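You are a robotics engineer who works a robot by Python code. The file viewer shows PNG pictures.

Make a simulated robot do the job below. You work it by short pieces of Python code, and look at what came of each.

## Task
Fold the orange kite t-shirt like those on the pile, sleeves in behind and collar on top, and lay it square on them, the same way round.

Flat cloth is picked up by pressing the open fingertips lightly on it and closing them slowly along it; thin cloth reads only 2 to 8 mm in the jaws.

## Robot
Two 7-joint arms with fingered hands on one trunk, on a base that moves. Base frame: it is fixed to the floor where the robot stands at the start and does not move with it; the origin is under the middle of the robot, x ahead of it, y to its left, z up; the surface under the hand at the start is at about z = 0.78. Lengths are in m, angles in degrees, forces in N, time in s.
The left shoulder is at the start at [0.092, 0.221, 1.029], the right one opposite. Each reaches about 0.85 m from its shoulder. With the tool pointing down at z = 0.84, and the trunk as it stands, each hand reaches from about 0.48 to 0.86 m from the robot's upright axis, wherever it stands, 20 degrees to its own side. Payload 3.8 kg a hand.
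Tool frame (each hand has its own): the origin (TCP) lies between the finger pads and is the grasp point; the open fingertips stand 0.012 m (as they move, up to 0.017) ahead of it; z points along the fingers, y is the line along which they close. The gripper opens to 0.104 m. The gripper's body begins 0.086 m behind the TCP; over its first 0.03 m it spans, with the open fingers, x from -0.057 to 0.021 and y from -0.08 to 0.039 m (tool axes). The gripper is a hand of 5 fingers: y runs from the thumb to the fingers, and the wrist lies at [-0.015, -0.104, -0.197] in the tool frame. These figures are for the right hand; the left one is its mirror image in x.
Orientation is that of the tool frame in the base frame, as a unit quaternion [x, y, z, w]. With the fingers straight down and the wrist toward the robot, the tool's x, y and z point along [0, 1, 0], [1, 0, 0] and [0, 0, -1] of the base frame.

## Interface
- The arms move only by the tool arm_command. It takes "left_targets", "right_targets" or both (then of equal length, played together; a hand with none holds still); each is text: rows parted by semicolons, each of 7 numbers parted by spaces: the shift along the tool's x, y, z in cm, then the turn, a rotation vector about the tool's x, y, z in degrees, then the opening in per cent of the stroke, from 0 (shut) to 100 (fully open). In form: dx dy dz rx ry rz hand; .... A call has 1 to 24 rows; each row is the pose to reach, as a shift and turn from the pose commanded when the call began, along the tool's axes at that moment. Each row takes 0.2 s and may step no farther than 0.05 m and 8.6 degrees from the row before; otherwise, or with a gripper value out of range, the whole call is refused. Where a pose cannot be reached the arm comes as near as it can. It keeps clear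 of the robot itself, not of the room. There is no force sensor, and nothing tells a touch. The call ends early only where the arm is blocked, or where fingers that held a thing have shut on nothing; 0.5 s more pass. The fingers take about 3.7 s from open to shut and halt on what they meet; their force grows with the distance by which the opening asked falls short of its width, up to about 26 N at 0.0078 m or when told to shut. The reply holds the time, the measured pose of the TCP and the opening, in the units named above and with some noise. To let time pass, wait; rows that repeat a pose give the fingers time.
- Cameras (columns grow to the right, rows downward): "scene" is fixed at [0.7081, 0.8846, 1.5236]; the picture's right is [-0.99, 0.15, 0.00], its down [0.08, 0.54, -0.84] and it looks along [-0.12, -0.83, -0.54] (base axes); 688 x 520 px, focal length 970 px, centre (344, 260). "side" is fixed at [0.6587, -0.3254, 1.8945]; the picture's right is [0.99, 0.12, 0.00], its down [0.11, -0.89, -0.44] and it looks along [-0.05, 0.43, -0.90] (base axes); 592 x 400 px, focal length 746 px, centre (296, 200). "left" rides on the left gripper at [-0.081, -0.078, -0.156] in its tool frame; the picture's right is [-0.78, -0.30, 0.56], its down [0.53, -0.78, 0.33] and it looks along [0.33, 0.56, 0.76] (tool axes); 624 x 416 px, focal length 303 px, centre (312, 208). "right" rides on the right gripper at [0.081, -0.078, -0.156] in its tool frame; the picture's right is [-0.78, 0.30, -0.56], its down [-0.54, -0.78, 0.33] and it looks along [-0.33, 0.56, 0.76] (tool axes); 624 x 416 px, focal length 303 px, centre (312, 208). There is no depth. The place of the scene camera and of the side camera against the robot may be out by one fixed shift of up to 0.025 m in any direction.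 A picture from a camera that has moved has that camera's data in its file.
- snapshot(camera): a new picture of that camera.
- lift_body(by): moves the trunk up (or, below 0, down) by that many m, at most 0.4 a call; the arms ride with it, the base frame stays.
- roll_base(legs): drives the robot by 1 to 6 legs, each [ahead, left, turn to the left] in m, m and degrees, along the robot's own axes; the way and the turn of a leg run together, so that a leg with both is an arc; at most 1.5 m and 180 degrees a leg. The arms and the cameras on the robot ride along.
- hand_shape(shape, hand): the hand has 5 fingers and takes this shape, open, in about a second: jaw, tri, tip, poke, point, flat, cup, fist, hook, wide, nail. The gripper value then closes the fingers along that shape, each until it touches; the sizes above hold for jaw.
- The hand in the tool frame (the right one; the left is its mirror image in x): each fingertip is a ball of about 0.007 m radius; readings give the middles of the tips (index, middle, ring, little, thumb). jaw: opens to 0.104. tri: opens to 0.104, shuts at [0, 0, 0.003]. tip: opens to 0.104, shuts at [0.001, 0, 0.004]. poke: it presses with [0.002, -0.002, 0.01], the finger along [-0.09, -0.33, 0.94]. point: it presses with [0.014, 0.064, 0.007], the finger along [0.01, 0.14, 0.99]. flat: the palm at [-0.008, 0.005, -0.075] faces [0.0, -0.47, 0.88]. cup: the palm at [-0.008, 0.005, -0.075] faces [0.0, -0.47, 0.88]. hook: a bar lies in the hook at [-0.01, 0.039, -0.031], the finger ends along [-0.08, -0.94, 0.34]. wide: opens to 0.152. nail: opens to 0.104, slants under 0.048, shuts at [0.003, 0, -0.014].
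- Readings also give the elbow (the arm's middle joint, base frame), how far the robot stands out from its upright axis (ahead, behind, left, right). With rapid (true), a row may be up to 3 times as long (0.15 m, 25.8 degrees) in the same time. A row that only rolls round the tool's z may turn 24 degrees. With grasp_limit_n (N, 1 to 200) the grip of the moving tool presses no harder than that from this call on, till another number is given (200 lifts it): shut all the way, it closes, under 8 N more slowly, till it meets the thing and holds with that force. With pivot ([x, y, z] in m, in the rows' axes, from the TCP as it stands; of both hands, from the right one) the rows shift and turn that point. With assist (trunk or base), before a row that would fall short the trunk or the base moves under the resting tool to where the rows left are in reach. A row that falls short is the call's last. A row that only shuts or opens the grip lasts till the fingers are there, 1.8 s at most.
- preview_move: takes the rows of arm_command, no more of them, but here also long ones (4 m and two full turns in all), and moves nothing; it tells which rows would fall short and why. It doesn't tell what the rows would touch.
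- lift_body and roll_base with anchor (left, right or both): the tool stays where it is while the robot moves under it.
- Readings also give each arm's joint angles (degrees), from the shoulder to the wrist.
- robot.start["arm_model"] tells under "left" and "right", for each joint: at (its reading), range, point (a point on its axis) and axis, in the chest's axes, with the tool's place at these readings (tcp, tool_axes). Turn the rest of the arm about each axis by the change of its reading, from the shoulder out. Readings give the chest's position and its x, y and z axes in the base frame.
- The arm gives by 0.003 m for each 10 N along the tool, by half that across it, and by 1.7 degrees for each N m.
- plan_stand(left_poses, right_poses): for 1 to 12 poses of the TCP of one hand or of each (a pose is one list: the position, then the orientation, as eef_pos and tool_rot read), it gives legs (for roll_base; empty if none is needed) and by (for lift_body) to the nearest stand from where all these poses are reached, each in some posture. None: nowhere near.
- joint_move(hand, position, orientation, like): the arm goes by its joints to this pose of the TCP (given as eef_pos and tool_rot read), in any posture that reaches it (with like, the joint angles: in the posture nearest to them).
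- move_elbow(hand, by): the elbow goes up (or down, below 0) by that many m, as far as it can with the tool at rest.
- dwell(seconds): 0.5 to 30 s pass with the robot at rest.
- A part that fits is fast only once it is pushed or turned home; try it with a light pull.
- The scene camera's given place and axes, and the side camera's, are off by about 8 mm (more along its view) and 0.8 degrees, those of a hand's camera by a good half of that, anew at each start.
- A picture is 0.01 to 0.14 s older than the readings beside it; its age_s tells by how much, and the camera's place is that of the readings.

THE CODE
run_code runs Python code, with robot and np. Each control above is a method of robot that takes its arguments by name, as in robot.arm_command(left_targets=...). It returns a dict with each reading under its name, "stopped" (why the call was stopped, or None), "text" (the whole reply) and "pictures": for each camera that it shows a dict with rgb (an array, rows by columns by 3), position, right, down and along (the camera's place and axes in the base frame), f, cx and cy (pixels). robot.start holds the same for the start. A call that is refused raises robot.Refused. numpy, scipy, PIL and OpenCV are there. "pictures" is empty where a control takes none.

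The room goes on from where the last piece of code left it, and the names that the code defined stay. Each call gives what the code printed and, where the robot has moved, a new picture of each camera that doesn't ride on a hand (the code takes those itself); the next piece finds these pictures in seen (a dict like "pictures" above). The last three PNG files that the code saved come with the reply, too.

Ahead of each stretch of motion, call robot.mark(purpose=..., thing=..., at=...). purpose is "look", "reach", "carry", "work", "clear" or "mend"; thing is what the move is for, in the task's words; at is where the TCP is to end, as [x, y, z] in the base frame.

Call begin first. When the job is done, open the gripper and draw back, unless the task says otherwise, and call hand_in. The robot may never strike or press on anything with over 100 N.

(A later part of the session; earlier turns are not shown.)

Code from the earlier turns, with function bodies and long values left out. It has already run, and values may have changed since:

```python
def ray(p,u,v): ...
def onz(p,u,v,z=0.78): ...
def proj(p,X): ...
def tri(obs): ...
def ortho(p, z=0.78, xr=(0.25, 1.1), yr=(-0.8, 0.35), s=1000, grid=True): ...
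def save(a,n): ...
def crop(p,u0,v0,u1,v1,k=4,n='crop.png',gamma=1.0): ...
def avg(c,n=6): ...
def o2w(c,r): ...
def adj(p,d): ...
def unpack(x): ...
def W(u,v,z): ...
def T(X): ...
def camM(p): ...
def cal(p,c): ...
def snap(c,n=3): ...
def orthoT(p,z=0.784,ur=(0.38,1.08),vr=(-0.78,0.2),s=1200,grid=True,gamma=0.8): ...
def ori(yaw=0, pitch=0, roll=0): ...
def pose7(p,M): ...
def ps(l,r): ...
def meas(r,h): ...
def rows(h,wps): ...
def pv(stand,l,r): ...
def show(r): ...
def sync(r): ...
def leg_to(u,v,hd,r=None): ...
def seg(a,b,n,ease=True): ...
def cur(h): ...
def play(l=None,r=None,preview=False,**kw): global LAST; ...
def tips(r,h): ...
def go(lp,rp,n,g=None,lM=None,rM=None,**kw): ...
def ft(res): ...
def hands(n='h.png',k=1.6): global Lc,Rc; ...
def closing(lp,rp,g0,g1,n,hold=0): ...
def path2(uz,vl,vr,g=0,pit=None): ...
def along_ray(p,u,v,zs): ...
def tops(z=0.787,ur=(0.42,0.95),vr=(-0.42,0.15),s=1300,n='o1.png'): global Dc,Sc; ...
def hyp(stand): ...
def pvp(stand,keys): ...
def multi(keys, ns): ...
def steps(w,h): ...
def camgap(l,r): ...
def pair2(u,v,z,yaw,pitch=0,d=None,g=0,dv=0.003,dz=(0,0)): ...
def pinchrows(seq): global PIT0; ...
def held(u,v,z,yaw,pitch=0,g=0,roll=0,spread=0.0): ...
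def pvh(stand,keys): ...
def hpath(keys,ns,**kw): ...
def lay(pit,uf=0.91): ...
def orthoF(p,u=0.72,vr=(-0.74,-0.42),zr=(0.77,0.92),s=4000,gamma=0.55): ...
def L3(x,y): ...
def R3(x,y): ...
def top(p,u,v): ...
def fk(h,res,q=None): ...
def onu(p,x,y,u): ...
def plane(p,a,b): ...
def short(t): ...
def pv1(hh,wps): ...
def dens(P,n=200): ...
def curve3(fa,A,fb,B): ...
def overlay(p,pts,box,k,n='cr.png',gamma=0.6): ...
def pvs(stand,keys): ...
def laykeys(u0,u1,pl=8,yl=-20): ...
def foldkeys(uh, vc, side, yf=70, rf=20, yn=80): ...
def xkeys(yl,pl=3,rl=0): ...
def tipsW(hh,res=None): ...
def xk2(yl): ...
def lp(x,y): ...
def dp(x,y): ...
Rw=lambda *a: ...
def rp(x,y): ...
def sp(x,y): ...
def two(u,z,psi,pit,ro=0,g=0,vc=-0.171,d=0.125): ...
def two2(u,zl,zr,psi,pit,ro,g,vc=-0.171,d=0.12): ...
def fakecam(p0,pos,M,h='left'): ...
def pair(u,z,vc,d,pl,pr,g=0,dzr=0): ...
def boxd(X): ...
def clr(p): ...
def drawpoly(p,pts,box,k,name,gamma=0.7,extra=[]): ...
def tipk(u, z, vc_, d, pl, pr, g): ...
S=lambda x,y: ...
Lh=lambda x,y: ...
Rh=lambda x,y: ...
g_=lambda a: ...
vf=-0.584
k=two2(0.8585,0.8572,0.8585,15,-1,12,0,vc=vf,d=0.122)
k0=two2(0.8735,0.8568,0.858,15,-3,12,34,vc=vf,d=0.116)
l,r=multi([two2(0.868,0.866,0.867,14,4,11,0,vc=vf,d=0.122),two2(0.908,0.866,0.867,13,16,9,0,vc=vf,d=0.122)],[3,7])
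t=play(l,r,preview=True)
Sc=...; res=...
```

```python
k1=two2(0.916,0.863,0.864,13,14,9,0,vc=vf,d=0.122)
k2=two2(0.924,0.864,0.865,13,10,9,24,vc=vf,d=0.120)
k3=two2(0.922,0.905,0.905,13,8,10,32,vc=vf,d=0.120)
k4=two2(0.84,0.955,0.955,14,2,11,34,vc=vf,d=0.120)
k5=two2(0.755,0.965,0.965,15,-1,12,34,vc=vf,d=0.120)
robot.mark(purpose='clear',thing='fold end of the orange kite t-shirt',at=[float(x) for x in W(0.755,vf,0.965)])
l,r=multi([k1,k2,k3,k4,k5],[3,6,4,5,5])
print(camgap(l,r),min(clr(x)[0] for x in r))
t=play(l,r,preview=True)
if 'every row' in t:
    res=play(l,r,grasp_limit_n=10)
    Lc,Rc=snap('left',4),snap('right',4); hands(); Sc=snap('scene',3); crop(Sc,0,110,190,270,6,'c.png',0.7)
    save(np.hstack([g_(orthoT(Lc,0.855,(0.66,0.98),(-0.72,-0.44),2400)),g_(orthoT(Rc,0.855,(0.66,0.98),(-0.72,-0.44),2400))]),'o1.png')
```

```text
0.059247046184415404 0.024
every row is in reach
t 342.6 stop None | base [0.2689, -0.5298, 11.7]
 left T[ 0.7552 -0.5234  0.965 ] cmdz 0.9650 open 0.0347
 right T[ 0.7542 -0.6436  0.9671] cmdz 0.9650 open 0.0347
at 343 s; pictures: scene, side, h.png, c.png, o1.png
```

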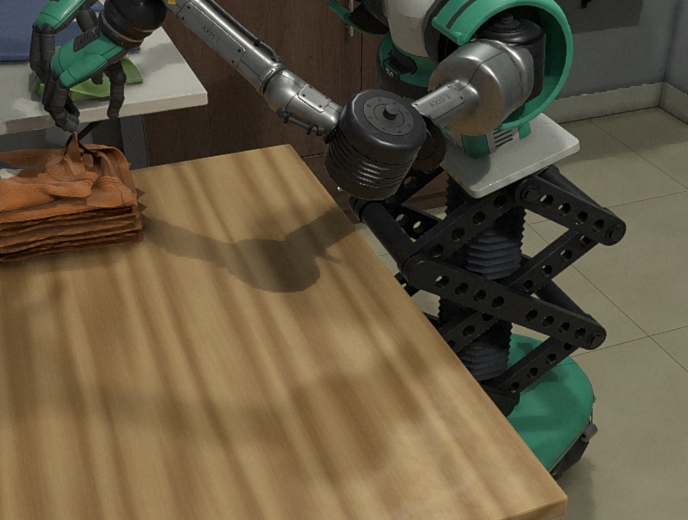

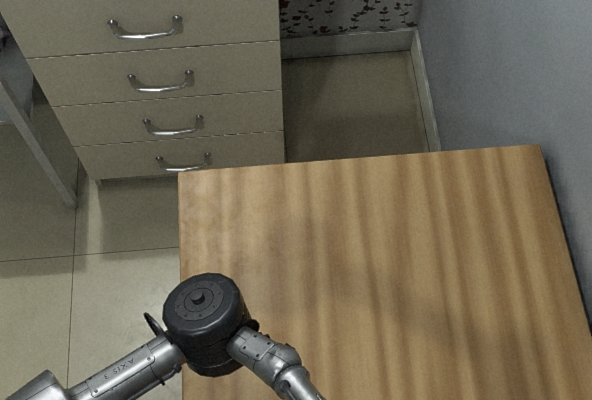

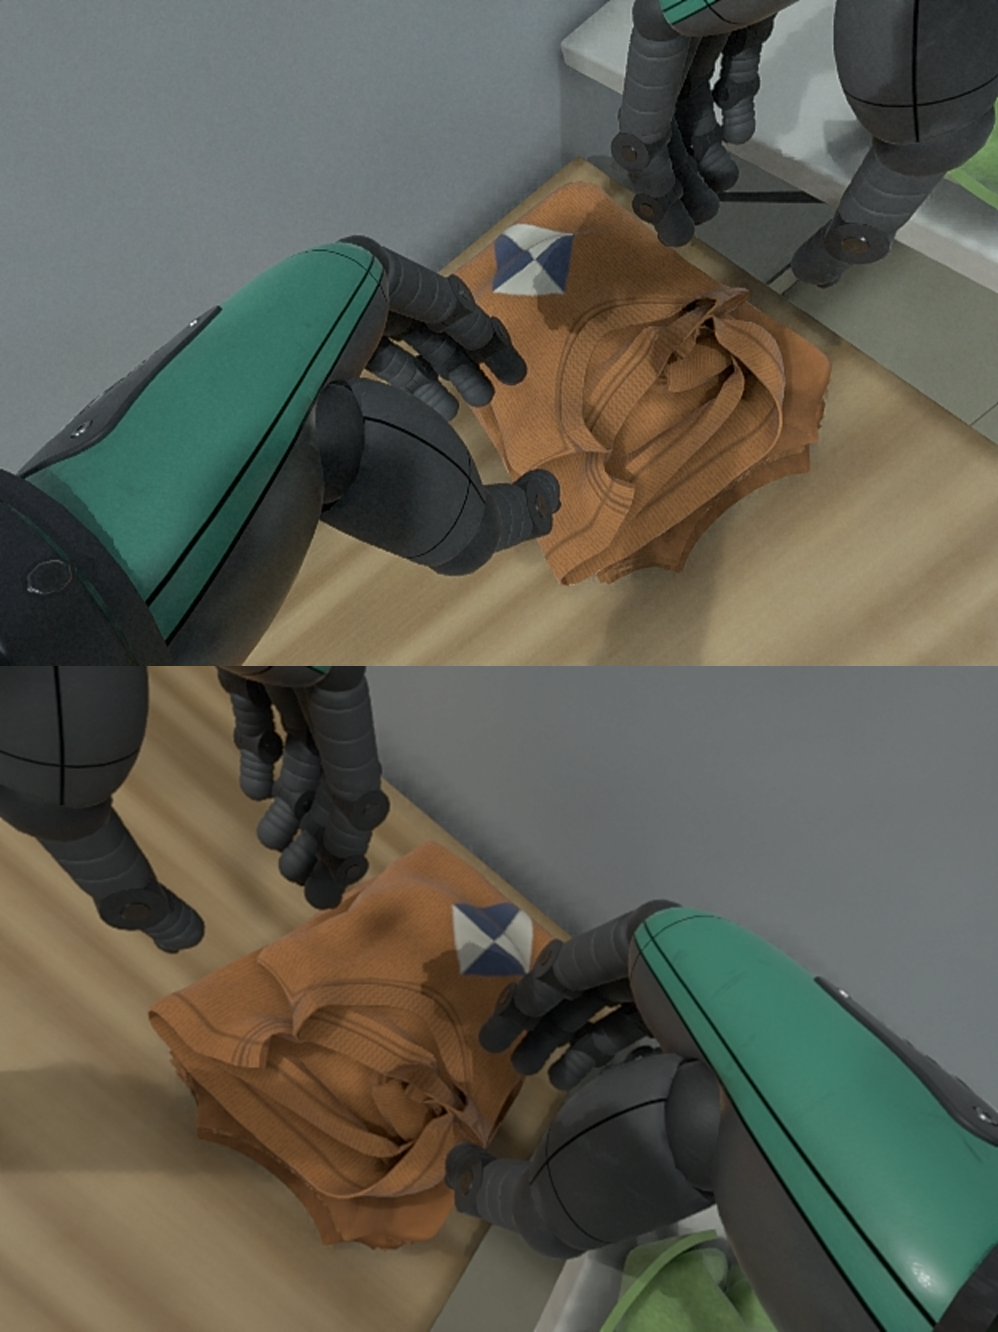

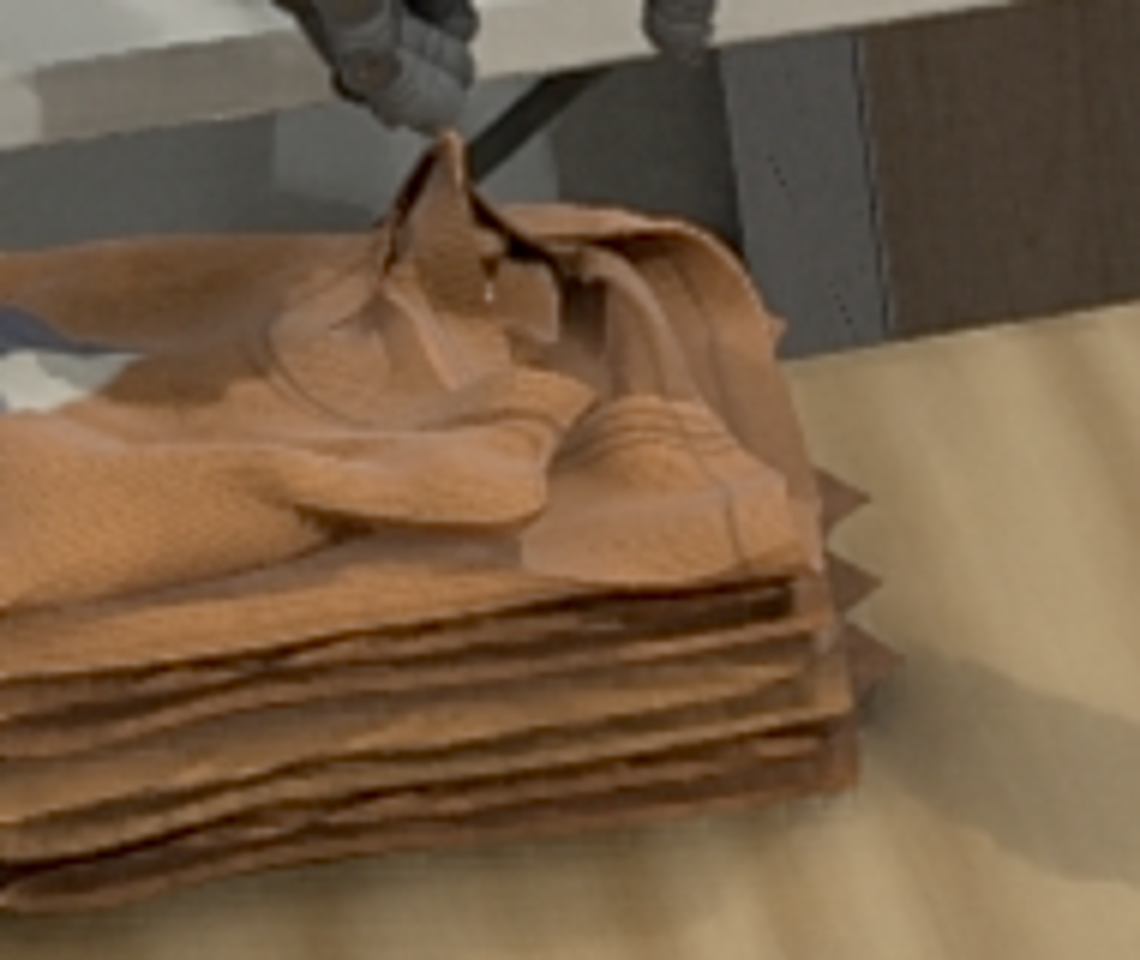

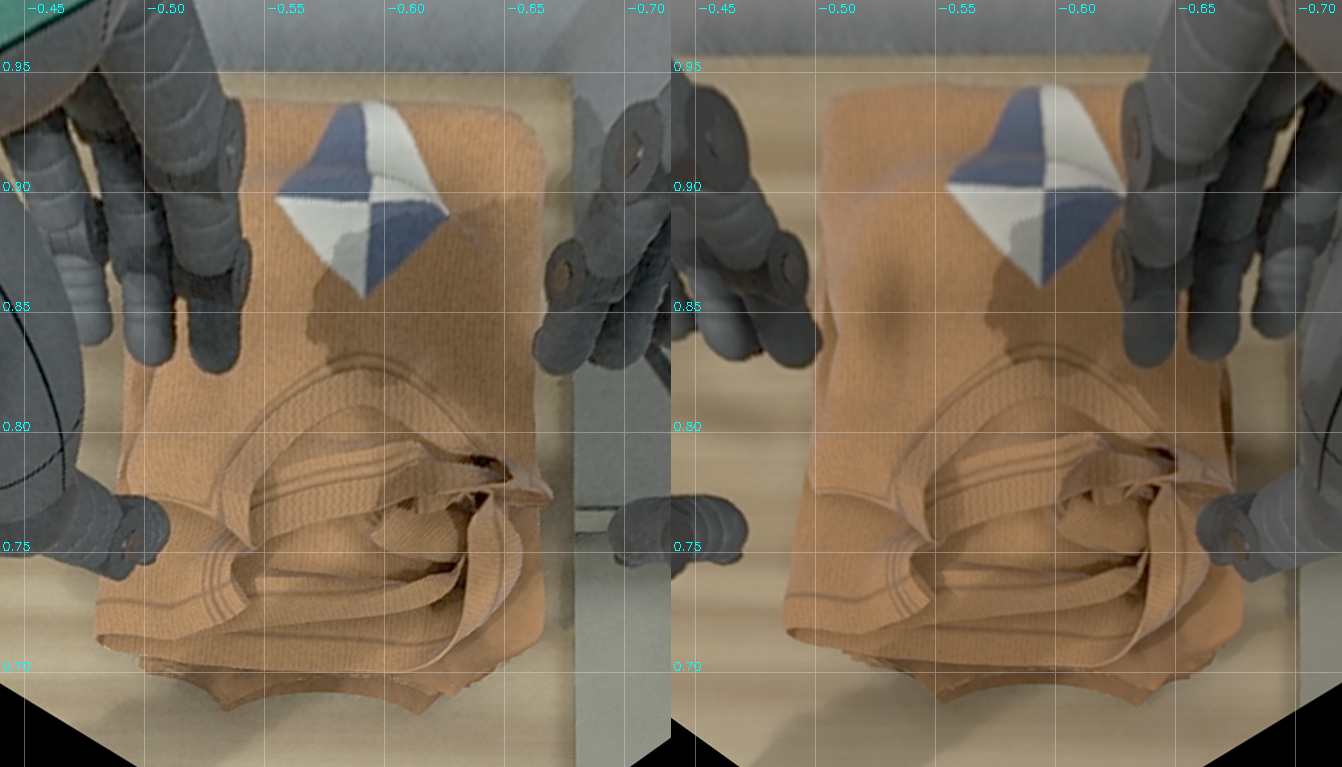

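```python
Lc,Rc=snap('left',6),snap('right',6)
crop(Lc,385,160,525,300,8,'a.png',0.7); crop(Rc,200,220,330,370,8,'b.png',0.55); crop(Sc,50,120,150,200,11,'c.png',0.7)
```

```text
at 343 s; pictures: a.png, b.png, c.png
```

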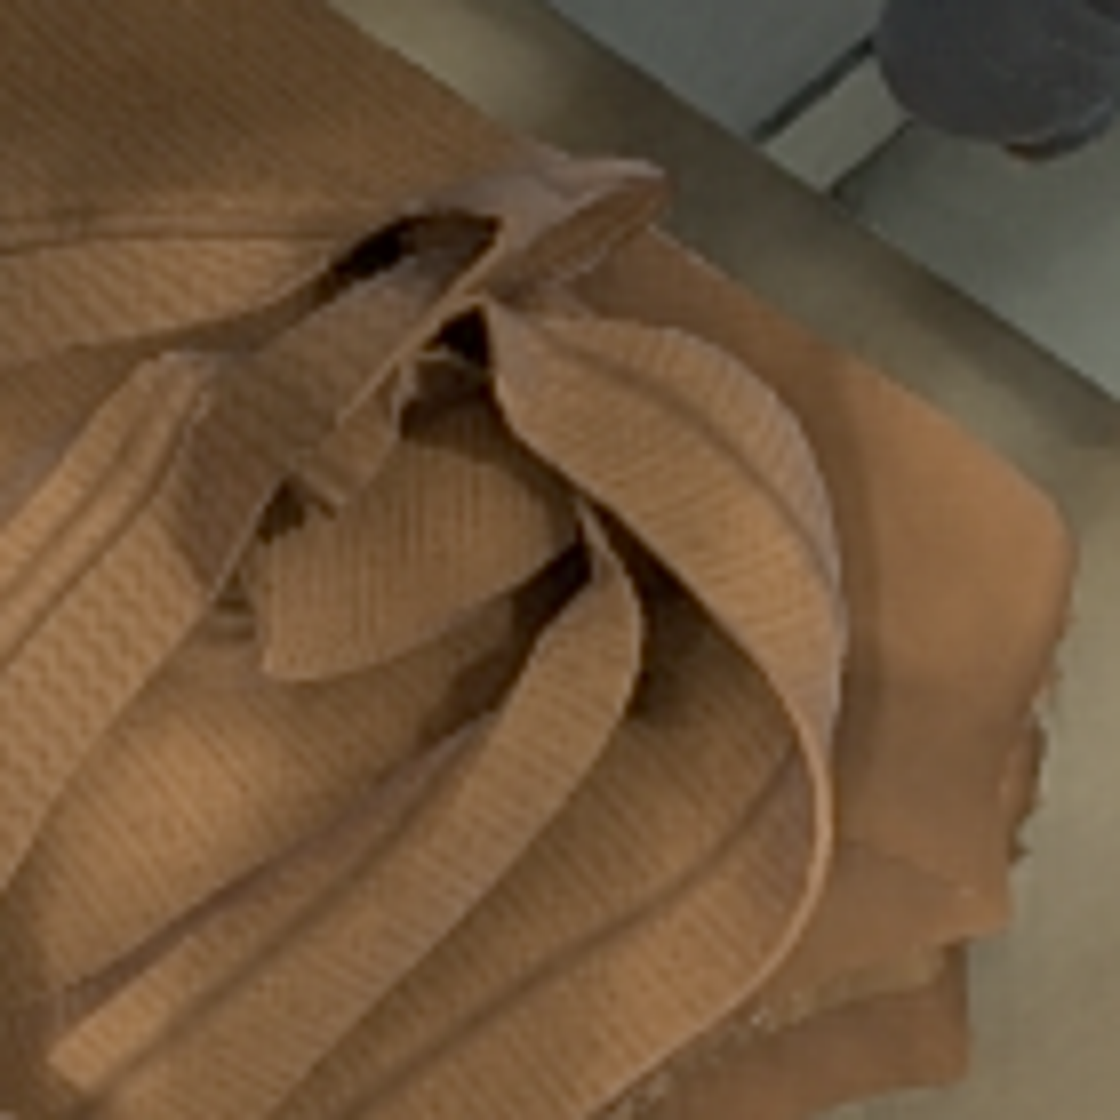

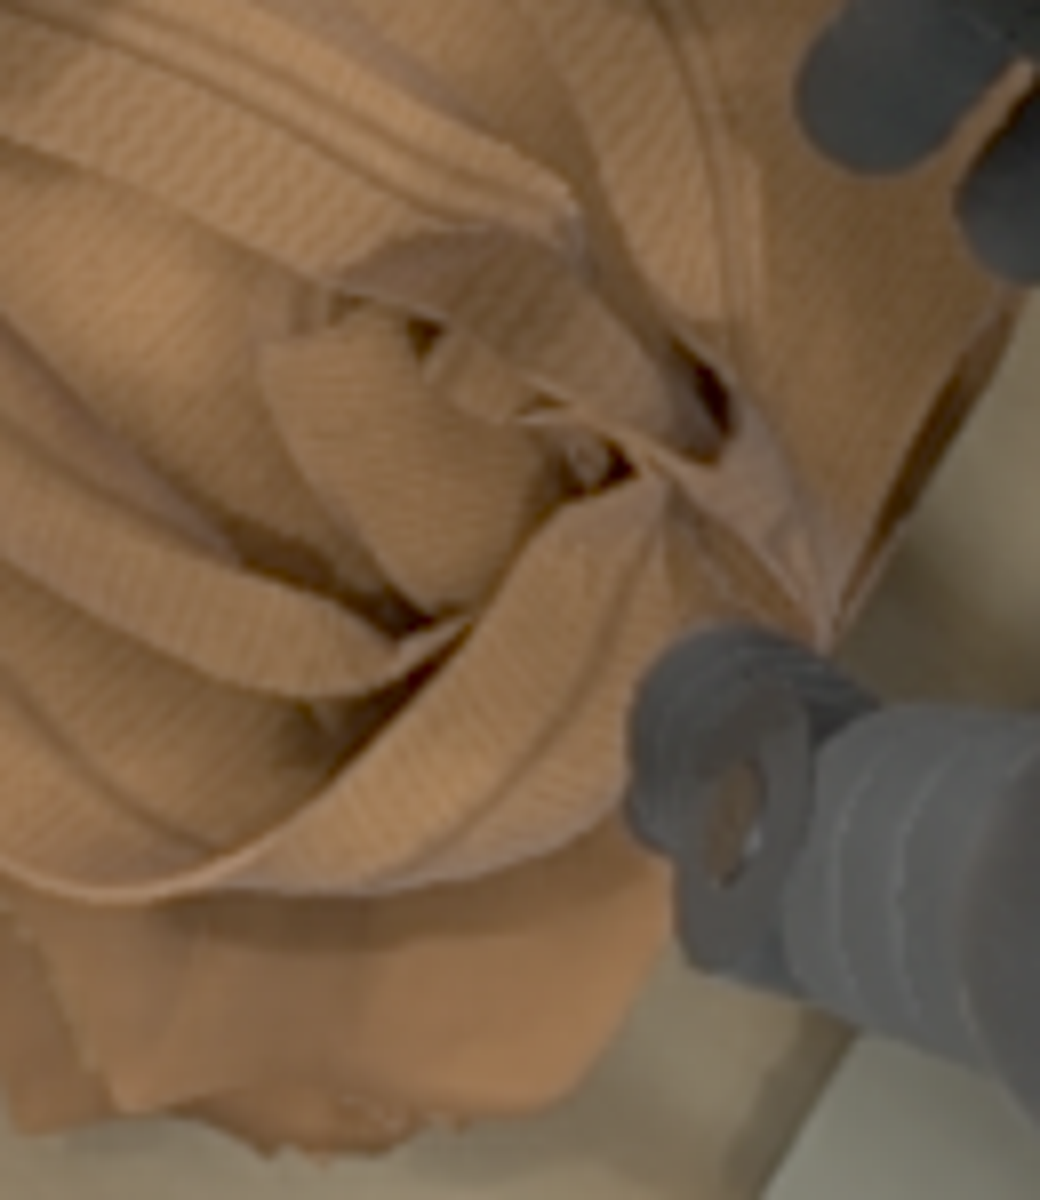

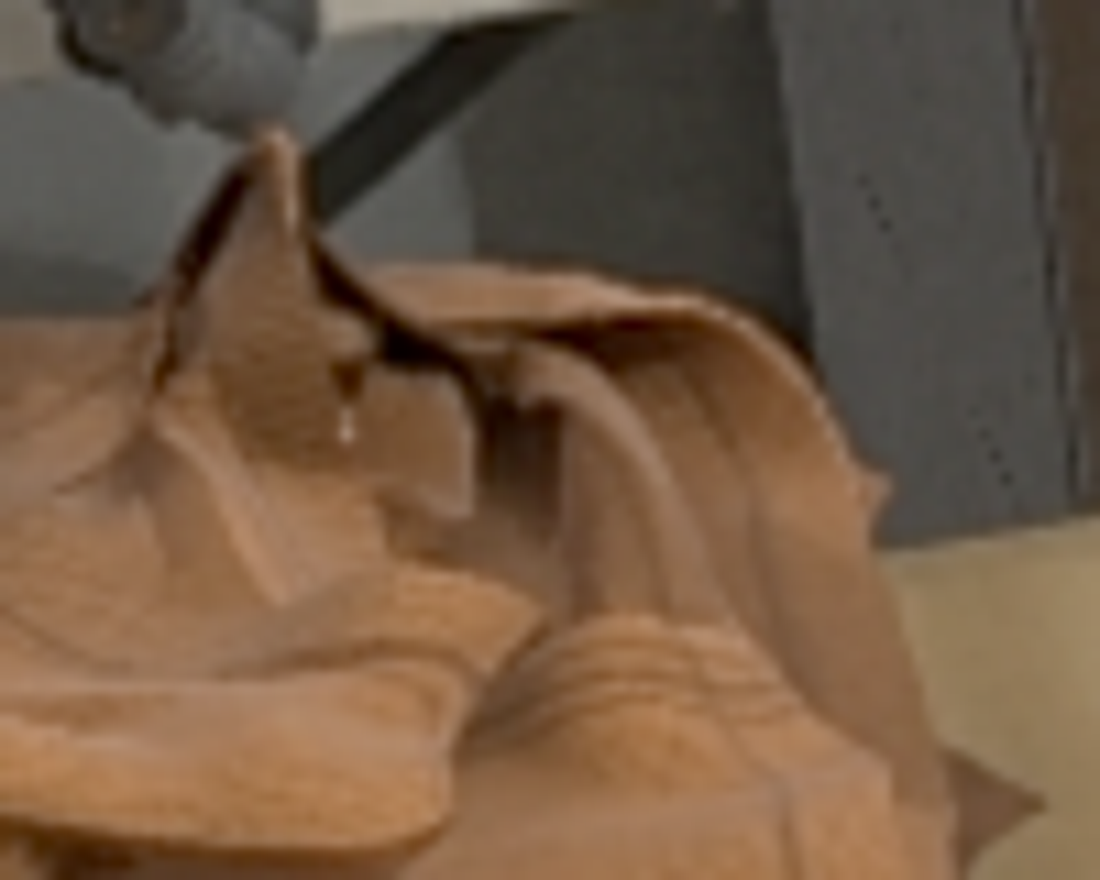

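```python
A=lambda x,y:(Lc,385+x/8,160+y/8); B=lambda x,y:(Rc,200+x/8,220+y/8); C=lambda x,y:(Sc,50+x/11,120+y/11)
for nm,o in dict(tip=[A(485,308),B(660,472)],tip3=[A(485,308),B(660,472),C(345,270)],flap=[A(268,672),B(262,345),C(470,515)],flap2=[A(268,672),B(262,345)],col=[A(497,218),B(715,462),C(278,132)],col2=[A(497,218),B(715,462)],sh=[A(660,172),B(825,645)],inner=[A(583,508),B(468,622),C(520,345)],inner2=[A(583,508),B(468,622)],piletip=[A(1005,925),B(130,1105),C(888,488)],piletip2=[A(1005,925),B(130,1105)],colL=[Lh(611,452),Rh(297,1037),C(545,610)],colL2=[Lh(611,452),Rh(297,1037)]).items():
    X,e=tri(o); print(nm,np.round(T(X),4),e)
```

```text
tip [ 0.7791 -0.6472  0.8471] [array([-2. , -2.3]), array([-2. ,  2.3])]
tip3 [ 0.7683 -0.6413  0.8734] [array([ 1.4, -3.9]), array([-5.4,  1. ]), array([-1.4,  0.1])]
flap [ 0.7586 -0.5981  0.855 ] [array([ 0.9, -4.3]), array([-3.6, -0.4]), array([0.4, 0.6])]
flap2 [ 0.7666 -0.5993  0.8283] [array([-1.4, -1.7]), array([-1.5,  1.7])]
col [ 0.7698 -0.6444  0.8907] [array([ 1. , -5.4]), array([-2.6, -1.5]), array([1.6, 1.2])]
col2 [ 0.7785 -0.6499  0.8654] [array([-1.3, -1.4]), array([-1.2,  1.5])]
sh [ 0.7813 -0.6789  0.8349] [array([-1.2, -1.2]), array([-1.1,  1.4])]
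inner [ 0.7471 -0.6352  0.8609] [array([ 2.4, -3.6]), array([-4.7, -0.4]), array([-0.9,  0.4])]
inner2 [ 0.7568 -0.6413  0.8286] [array([-1.2, -1.3]), array([-1.1,  1.4])]
piletip [ 0.6954 -0.641   0.8269] [array([ 0.5, -6.5]), array([-2.8, -2.2]), array([2.5, 0.6])]
piletip2 [ 0.6965 -0.6477  0.7873] [array([-1.6, -1.4]), array([-1.3,  1.7])]
colL [ 0.7524 -0.5494  0.8631] [array([ 0. , -6.4]), array([-2.5, -1.7]), array([2.9, 1. ])]
colL2 [ 0.7583 -0.5456  0.8359] [array([-1.5, -2. ]), array([-1.9,  1.8])]
at 343 s; pictures: none, as the robot has not moved
```

```python
def fin(h,u,v,z,o,g):
    M=ori(*o); s=1 if h=='left' else -1
    return (W(u,v,z)-M@np.array([0.011*s,0.007+0.052*g/100,0.004]),M,g)
def thb(h,u,v,z,o,g):
    M=ori(*o)
    return (W(u,v,z)-M@np.array([0,-0.008-0.052*g/100,0.003]),M,g)
def alltips(h,k):
    p,M,g=k; s=1 if h=='left' else -1; y=0.007+0.052*g/100
    return np.round([T(p+M@np.array(t_)) for t_ in ([-0.006*s,y,0.004],[0.011*s,y,0.004],[0.028*s,y,0],[0.043*s,y+0.002,-0.012],[0,-y-0.001,0.003])],3)
def body(h,k):
    p,M,g=k; s=-1 if h=='left' else 1; y=0.007+0.052*g/100
    P=[(s*x,yy,z) for x in np.linspace(-0.058,0.024,5) for z,y0,y1 in ((-0.129,-0.068,0.03),(-0.10,-0.068,0.05),(-0.07,-0.06,max(0.055,y+0.02)),(-0.04,-y-0.025,y+0.025),(-0.01,-y-0.012,y+0.012)) for yy in np.linspace(y0,y1,5)]
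    P+=[(s*0.081+a,-0.078+b,-0.156+c) for a in(-0.018,0.018) for b in(-0.018,0.018) for c in(-0.018,0.018)]
    P+=[tuple(np.array([s*-0.015,-0.104,-0.197])*f+np.array([s*-0.015,-0.03,-0.12])*(1-f)+0.042*np.array(d_)) for f in(0,0.5,1) for d_ in ((1,0,0),(-1,0,0),(0,.7,-.7),(0,-.7,.7))]
    return np.array([p+M@np.array(q) for q in P])
from scipy.spatial.distance import cdist
def gap(l,r): return round(min(cdist(body('left',a),body('right',b)).min() for a,b in zip(l,r)),3)
def sidegap(r): return round(min(min(boxd(X) for X in body('right',k)) for k in r),3)
oL=(-22,32,10); oR=(40,8,0)
Lp=thb('left',0.742,-0.508,0.8465,oL,32)
keys=[(thb('left',0.738,-0.505,0.90,(-20,22,11),32),fin('right',0.748,-0.603,0.905,(36,6,-3),46)),(Lp,fin('right',0.746,-0.603,0.858,oR,50))]
l,r=multi(keys,[6,5])
print(alltips('left',Lp)); print(alltips('right',keys[1][1]))
print(camgap(l,r),gap(l,r),sidegap(r))
t=play(l,r,preview=True)
```

```text
[[ 0.778 -0.529  0.872]
 [ 0.785 -0.514  0.87 ]
 [ 0.791 -0.498  0.87 ]
 [ 0.795 -0.481  0.879]
 [ 0.742 -0.508  0.846]]
[[ 0.735 -0.59   0.858]
 [ 0.746 -0.603  0.858]
 [ 0.757 -0.616  0.862]
 [ 0.766 -0.628  0.874]
 [ 0.688 -0.637  0.85 ]]
0.07066890379035158 0.02 0.041
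every row is in reach
at 343 s; pictures: scene, side
```

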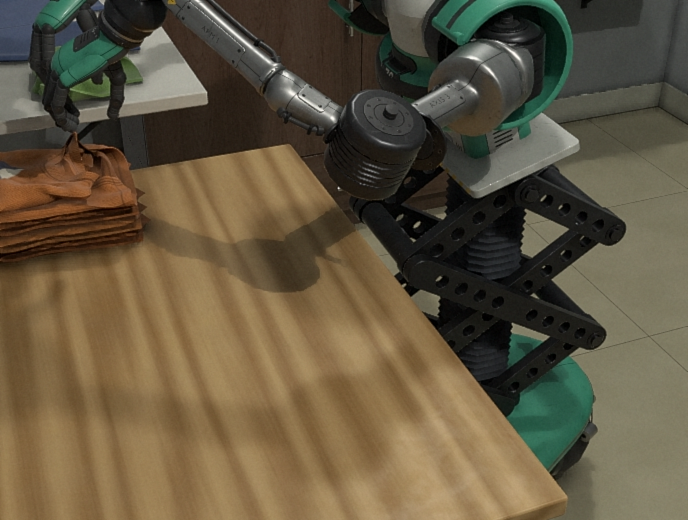

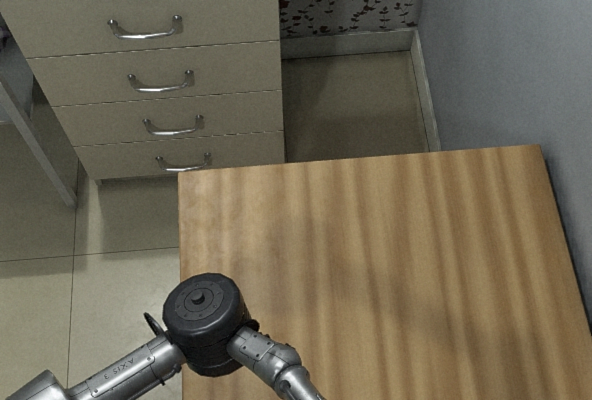

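```python
robot.mark(purpose='mend',thing='turned-up hem corner of the orange kite t-shirt',at=[float(x) for x in keys[1][1][0]])
res=play(l,r); ft(res)
hands(); Sc=snap('scene',3); crop(Sc,0,110,190,270,6,'c.png',0.7)
```

```text
t 346.0 stop None | base [0.2689, -0.5298, 11.7]
 left T[ 0.7592 -0.5139  0.8641] cmdz 0.8621 open 0.0329
 right T[ 0.7135 -0.6155  0.8575] cmdz 0.8574 open 0.0504
left [[-0.0063, 0.0241, 0.0045], [0.0112, 0.0239, 0.004], [0.0284, 0.0252, -0.0001], [0.0428, 0.0264, -0.0121], [0.0006, -0.0239, 0.0026]] tipz [0.8741 0.8718 0.8733 0.8818 0.8491]
right [[0.0062, 0.0331, 0.0047], [-0.0109, 0.0326, 0.0038], [-0.0286, 0.033, 0.0006], [-0.0416, 0.0348, -0.012], [-0.0006, -0.0328, 0.0032]] tipz [0.8575 0.8583 0.8615 0.8743 0.8498]
at 346 s; pictures: scene, side, h.png, c.png
```

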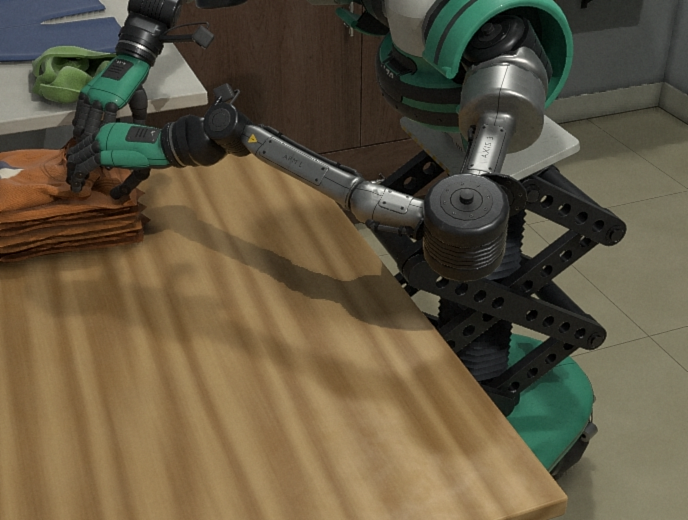

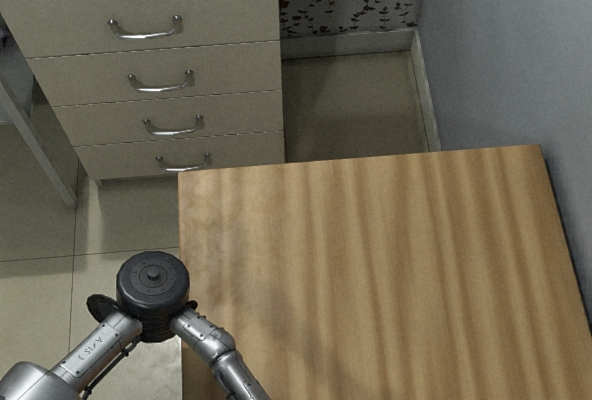

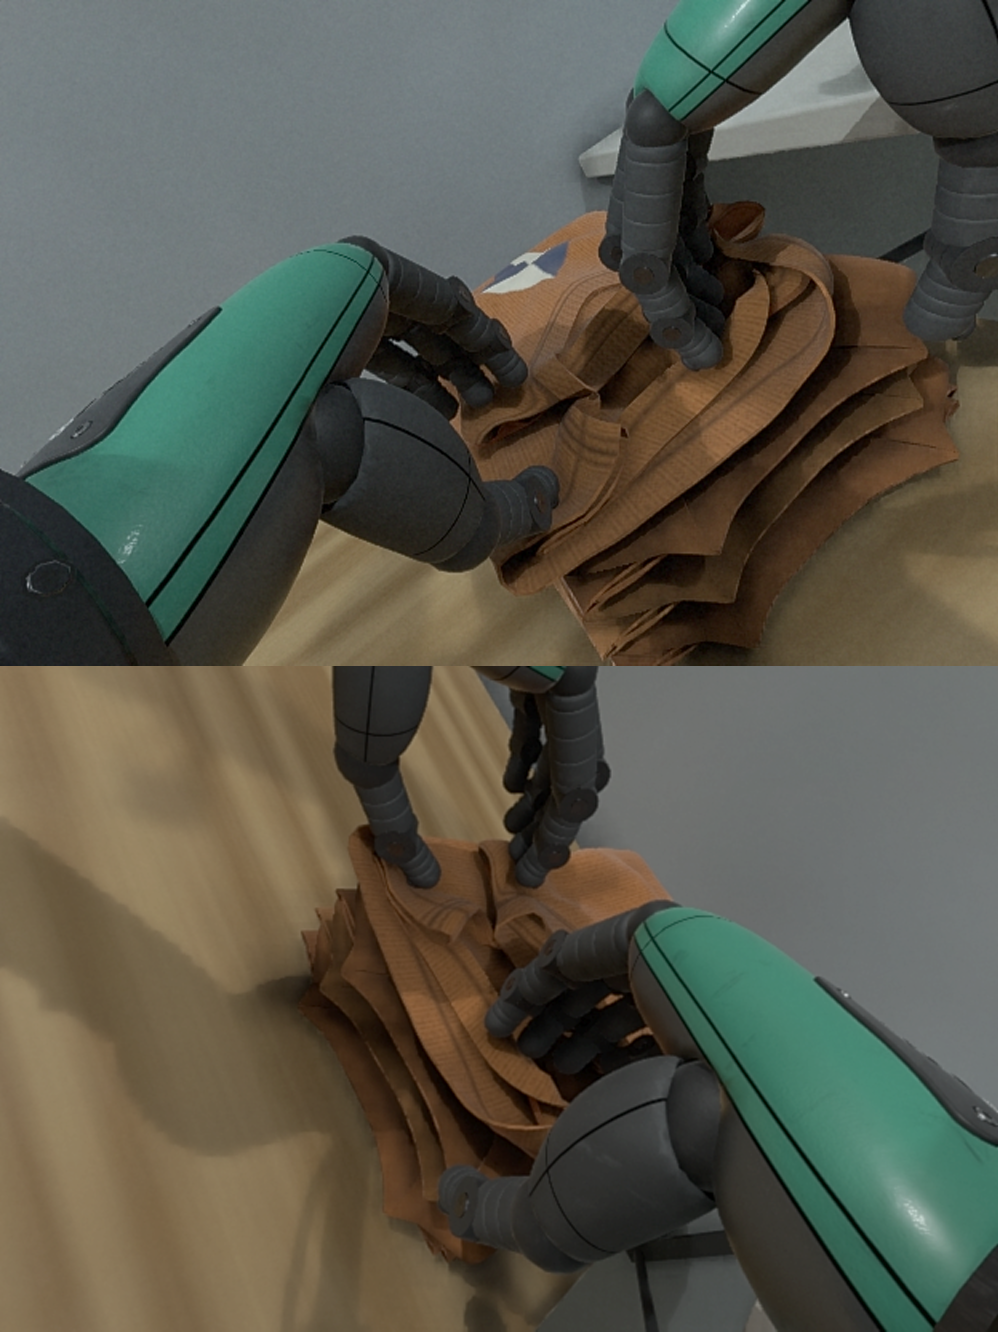

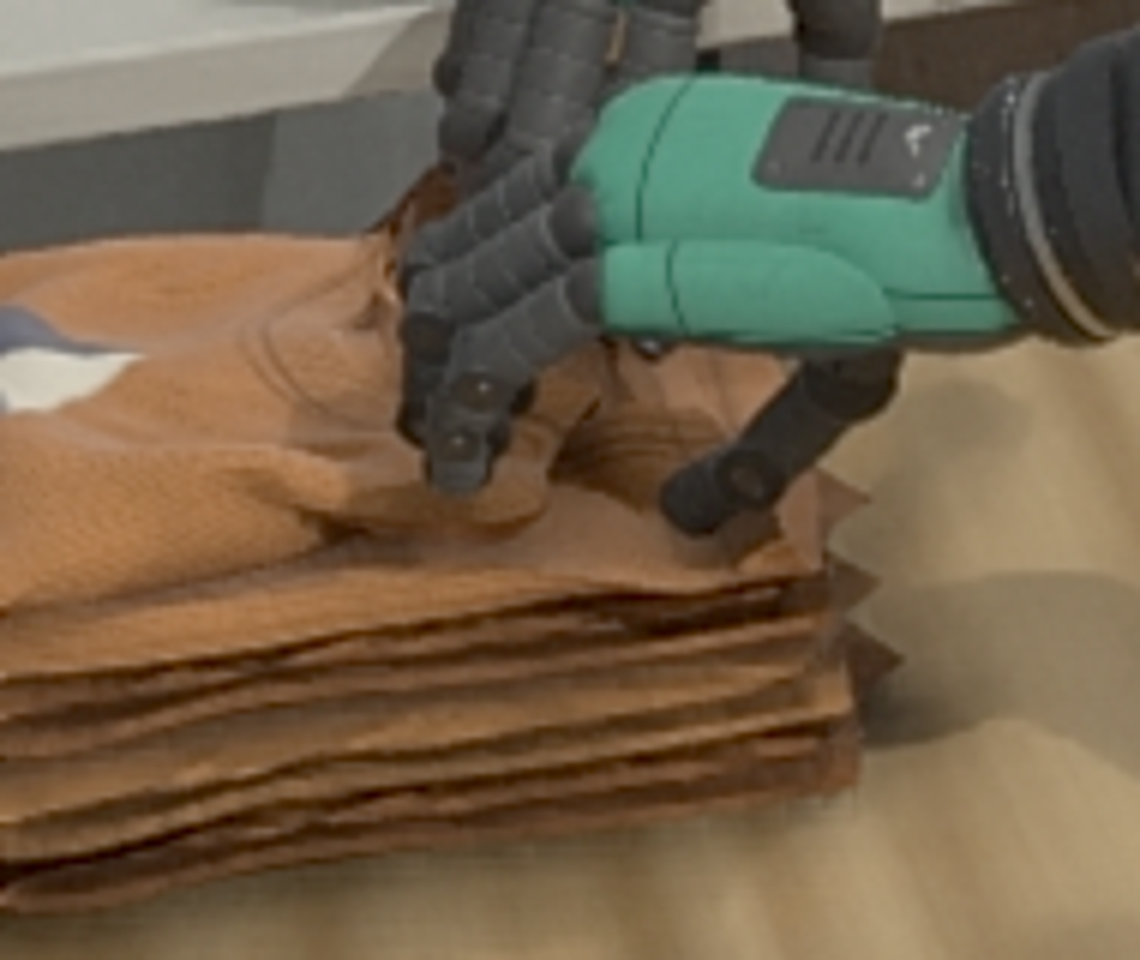

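```python
Lk=cur('left')
keys=[(Lk,fin('right',0.737,-0.626,0.856,(40,6,-2),50)),(Lk,fin('right',0.724,-0.648,0.853,(36,5,-5),50)),(Lk,fin('right',0.712,-0.663,0.849,(30,4,-8),48))]
l,r=multi(keys,[4,4,4])
print(alltips('right',keys[-1][1]))
print(camgap(l,r),gap(l,r),sidegap(r))
robot.mark(purpose='mend',thing='turned-up hem corner of the orange kite t-shirt',at=[float(x) for x in keys[-1][1][0]])
t=play(None,r,preview=True)
if 'every row' in t and sidegap(r)>0.012:
    res=play(None,r)
    hands(); Sc=snap('scene',3); crop(Sc,0,110,190,270,6,'c.png',0.7)
```

```text
[[ 0.703 -0.649  0.851]
 [ 0.712 -0.663  0.849]
 [ 0.721 -0.678  0.851]
 [ 0.73  -0.692  0.861]
 [ 0.65  -0.686  0.847]]
0.12525518422132947 0.044 0.0
every row is in reach
at 346 s; pictures: scene, side
```

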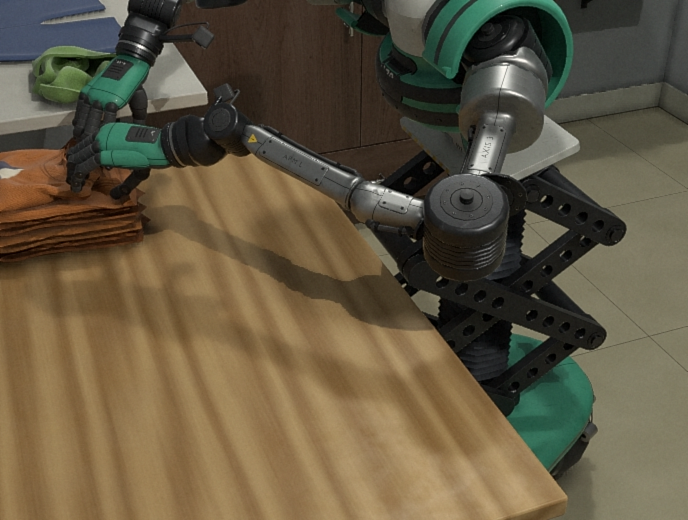

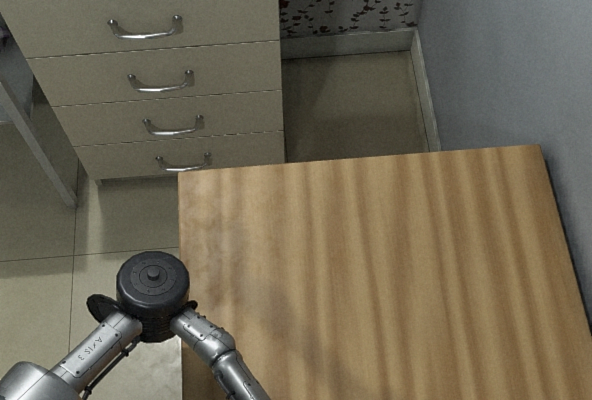

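```python
keys=[(Lk,fin('right',0.737,-0.626,0.856,(34,6,-2),48)),(Lk,fin('right',0.724,-0.647,0.853,(22,5,-4),44)),(Lk,fin('right',0.712,-0.660,0.849,(10,4,-6),40))]
l,r=multi(keys,[4,4,4])
print(alltips('right',keys[-1][1]))
print(camgap(l,r),gap(l,r),sidegap(r))
t=play(None,r,preview=True)
if 'every row' in t and sidegap(r)>0.012:
    res=play(None,r)
    hands(); Sc=snap('scene',3); crop(Sc,0,110,190,270,6,'c.png',0.7)
```

```text
[[ 0.709 -0.643  0.851]
 [ 0.712 -0.66   0.849]
 [ 0.715 -0.677  0.851]
 [ 0.719 -0.693  0.862]
 [ 0.654 -0.659  0.847]]
0.1123606403553408 0.044 0.015
every row is in reach
t 349.0 stop None | base [0.2689, -0.5298, 11.7]
 left T[ 0.7593 -0.5139  0.8645] cmdz 0.8621 open 0.0333
 right T[ 0.6828 -0.6538  0.8526] cmdz 0.8522 open 0.0416
at 349 s; pictures: scene, side, h.png, c.png
```

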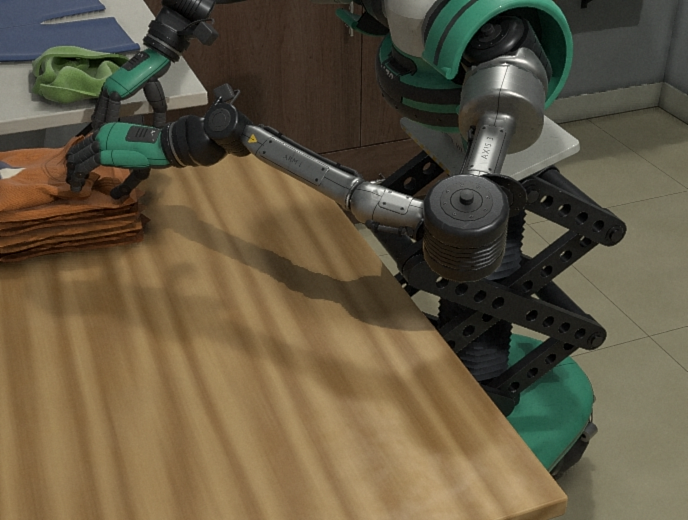

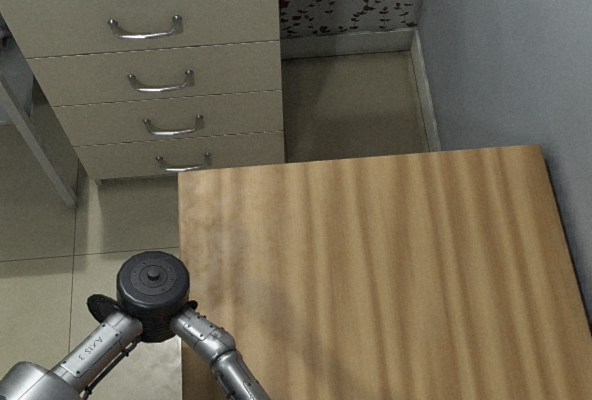

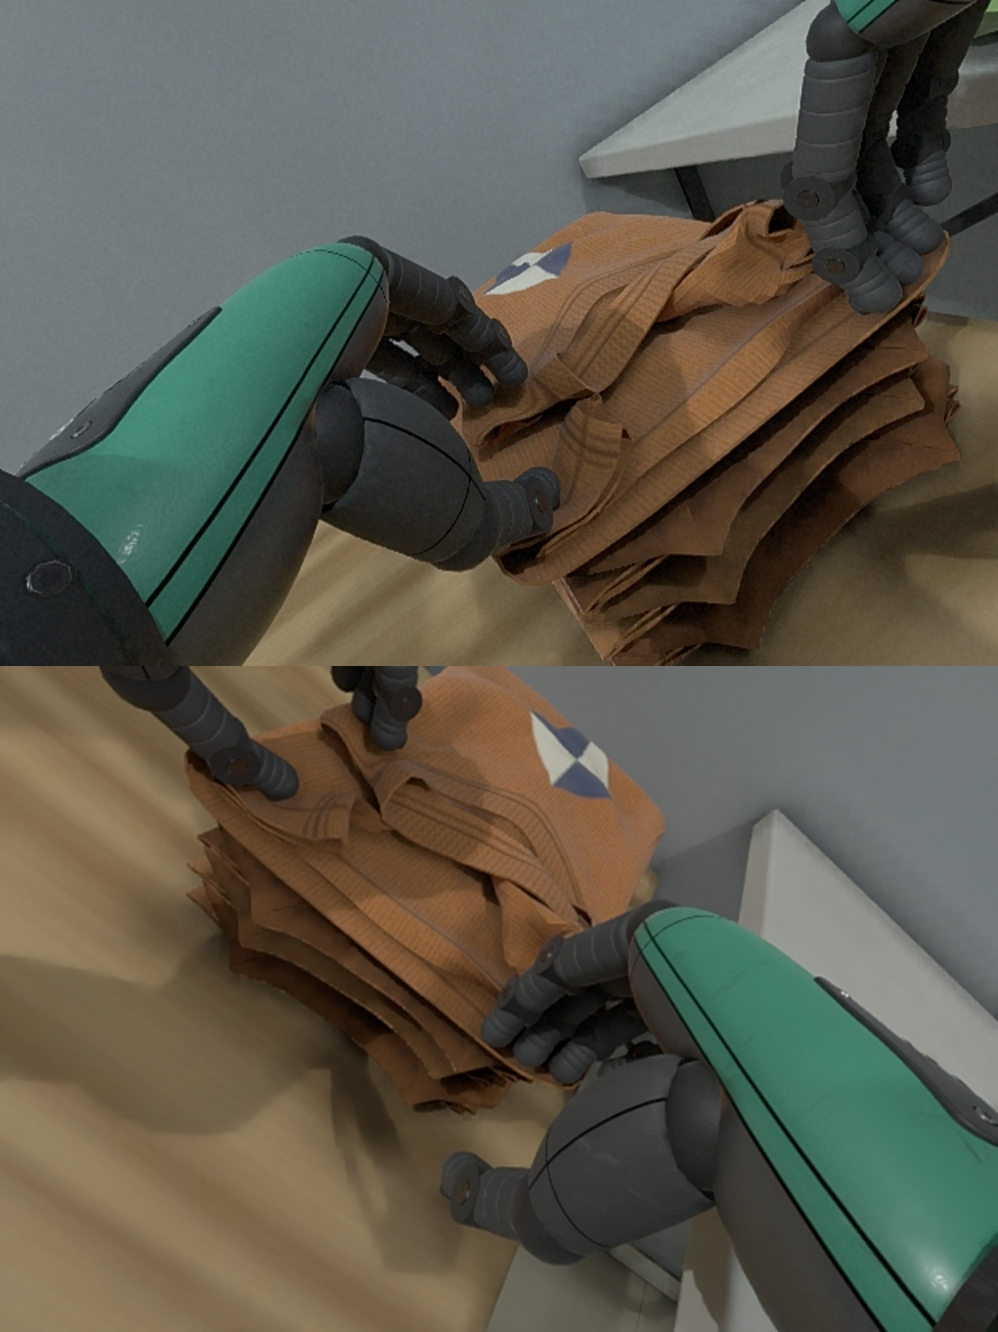

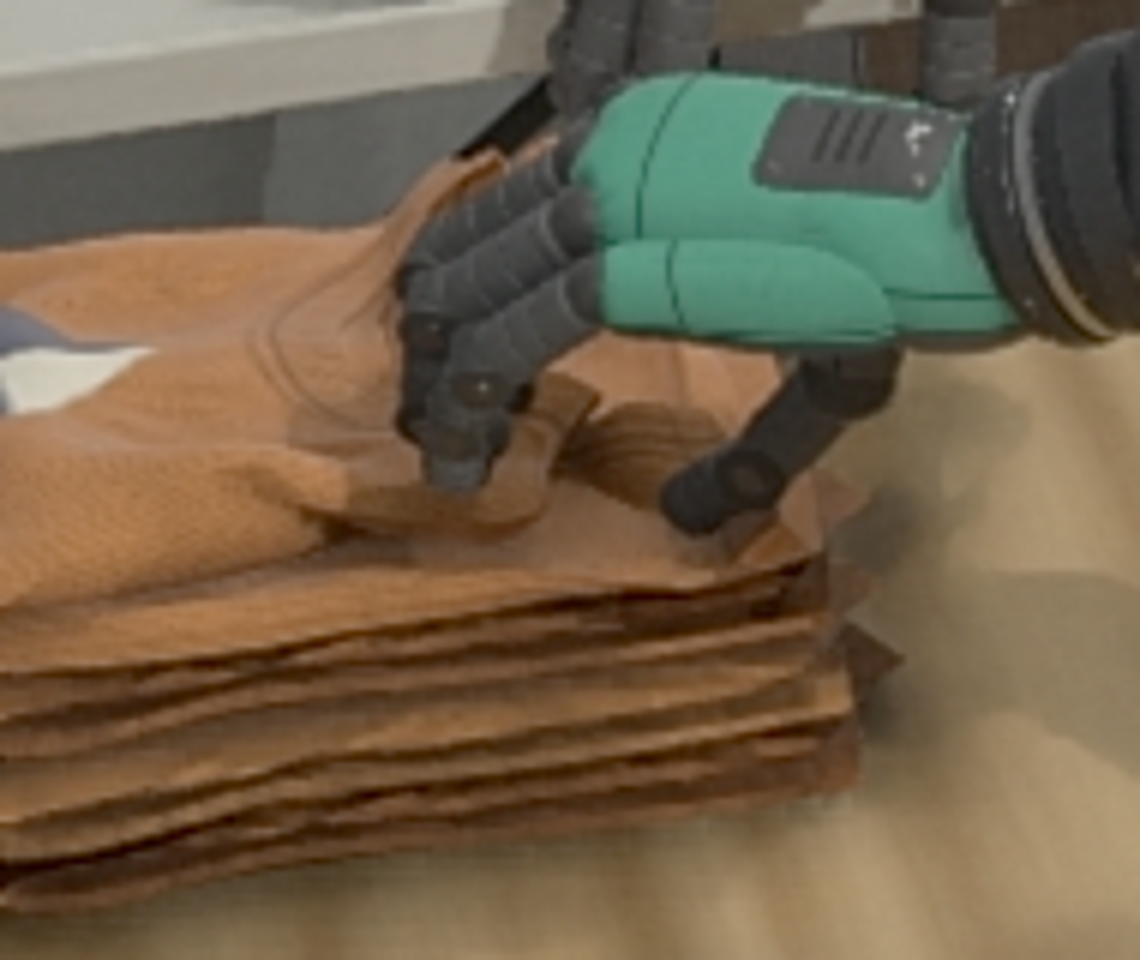

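```python
Lc,Rc=snap('left',6),snap('right',6)
crop(Lc,390,100,600,230,6,'a.png',0.65); crop(Rc,260,90,400,260,7,'b.png',0.55)
```

```text
at 349 s; pictures: a.png, b.png
```

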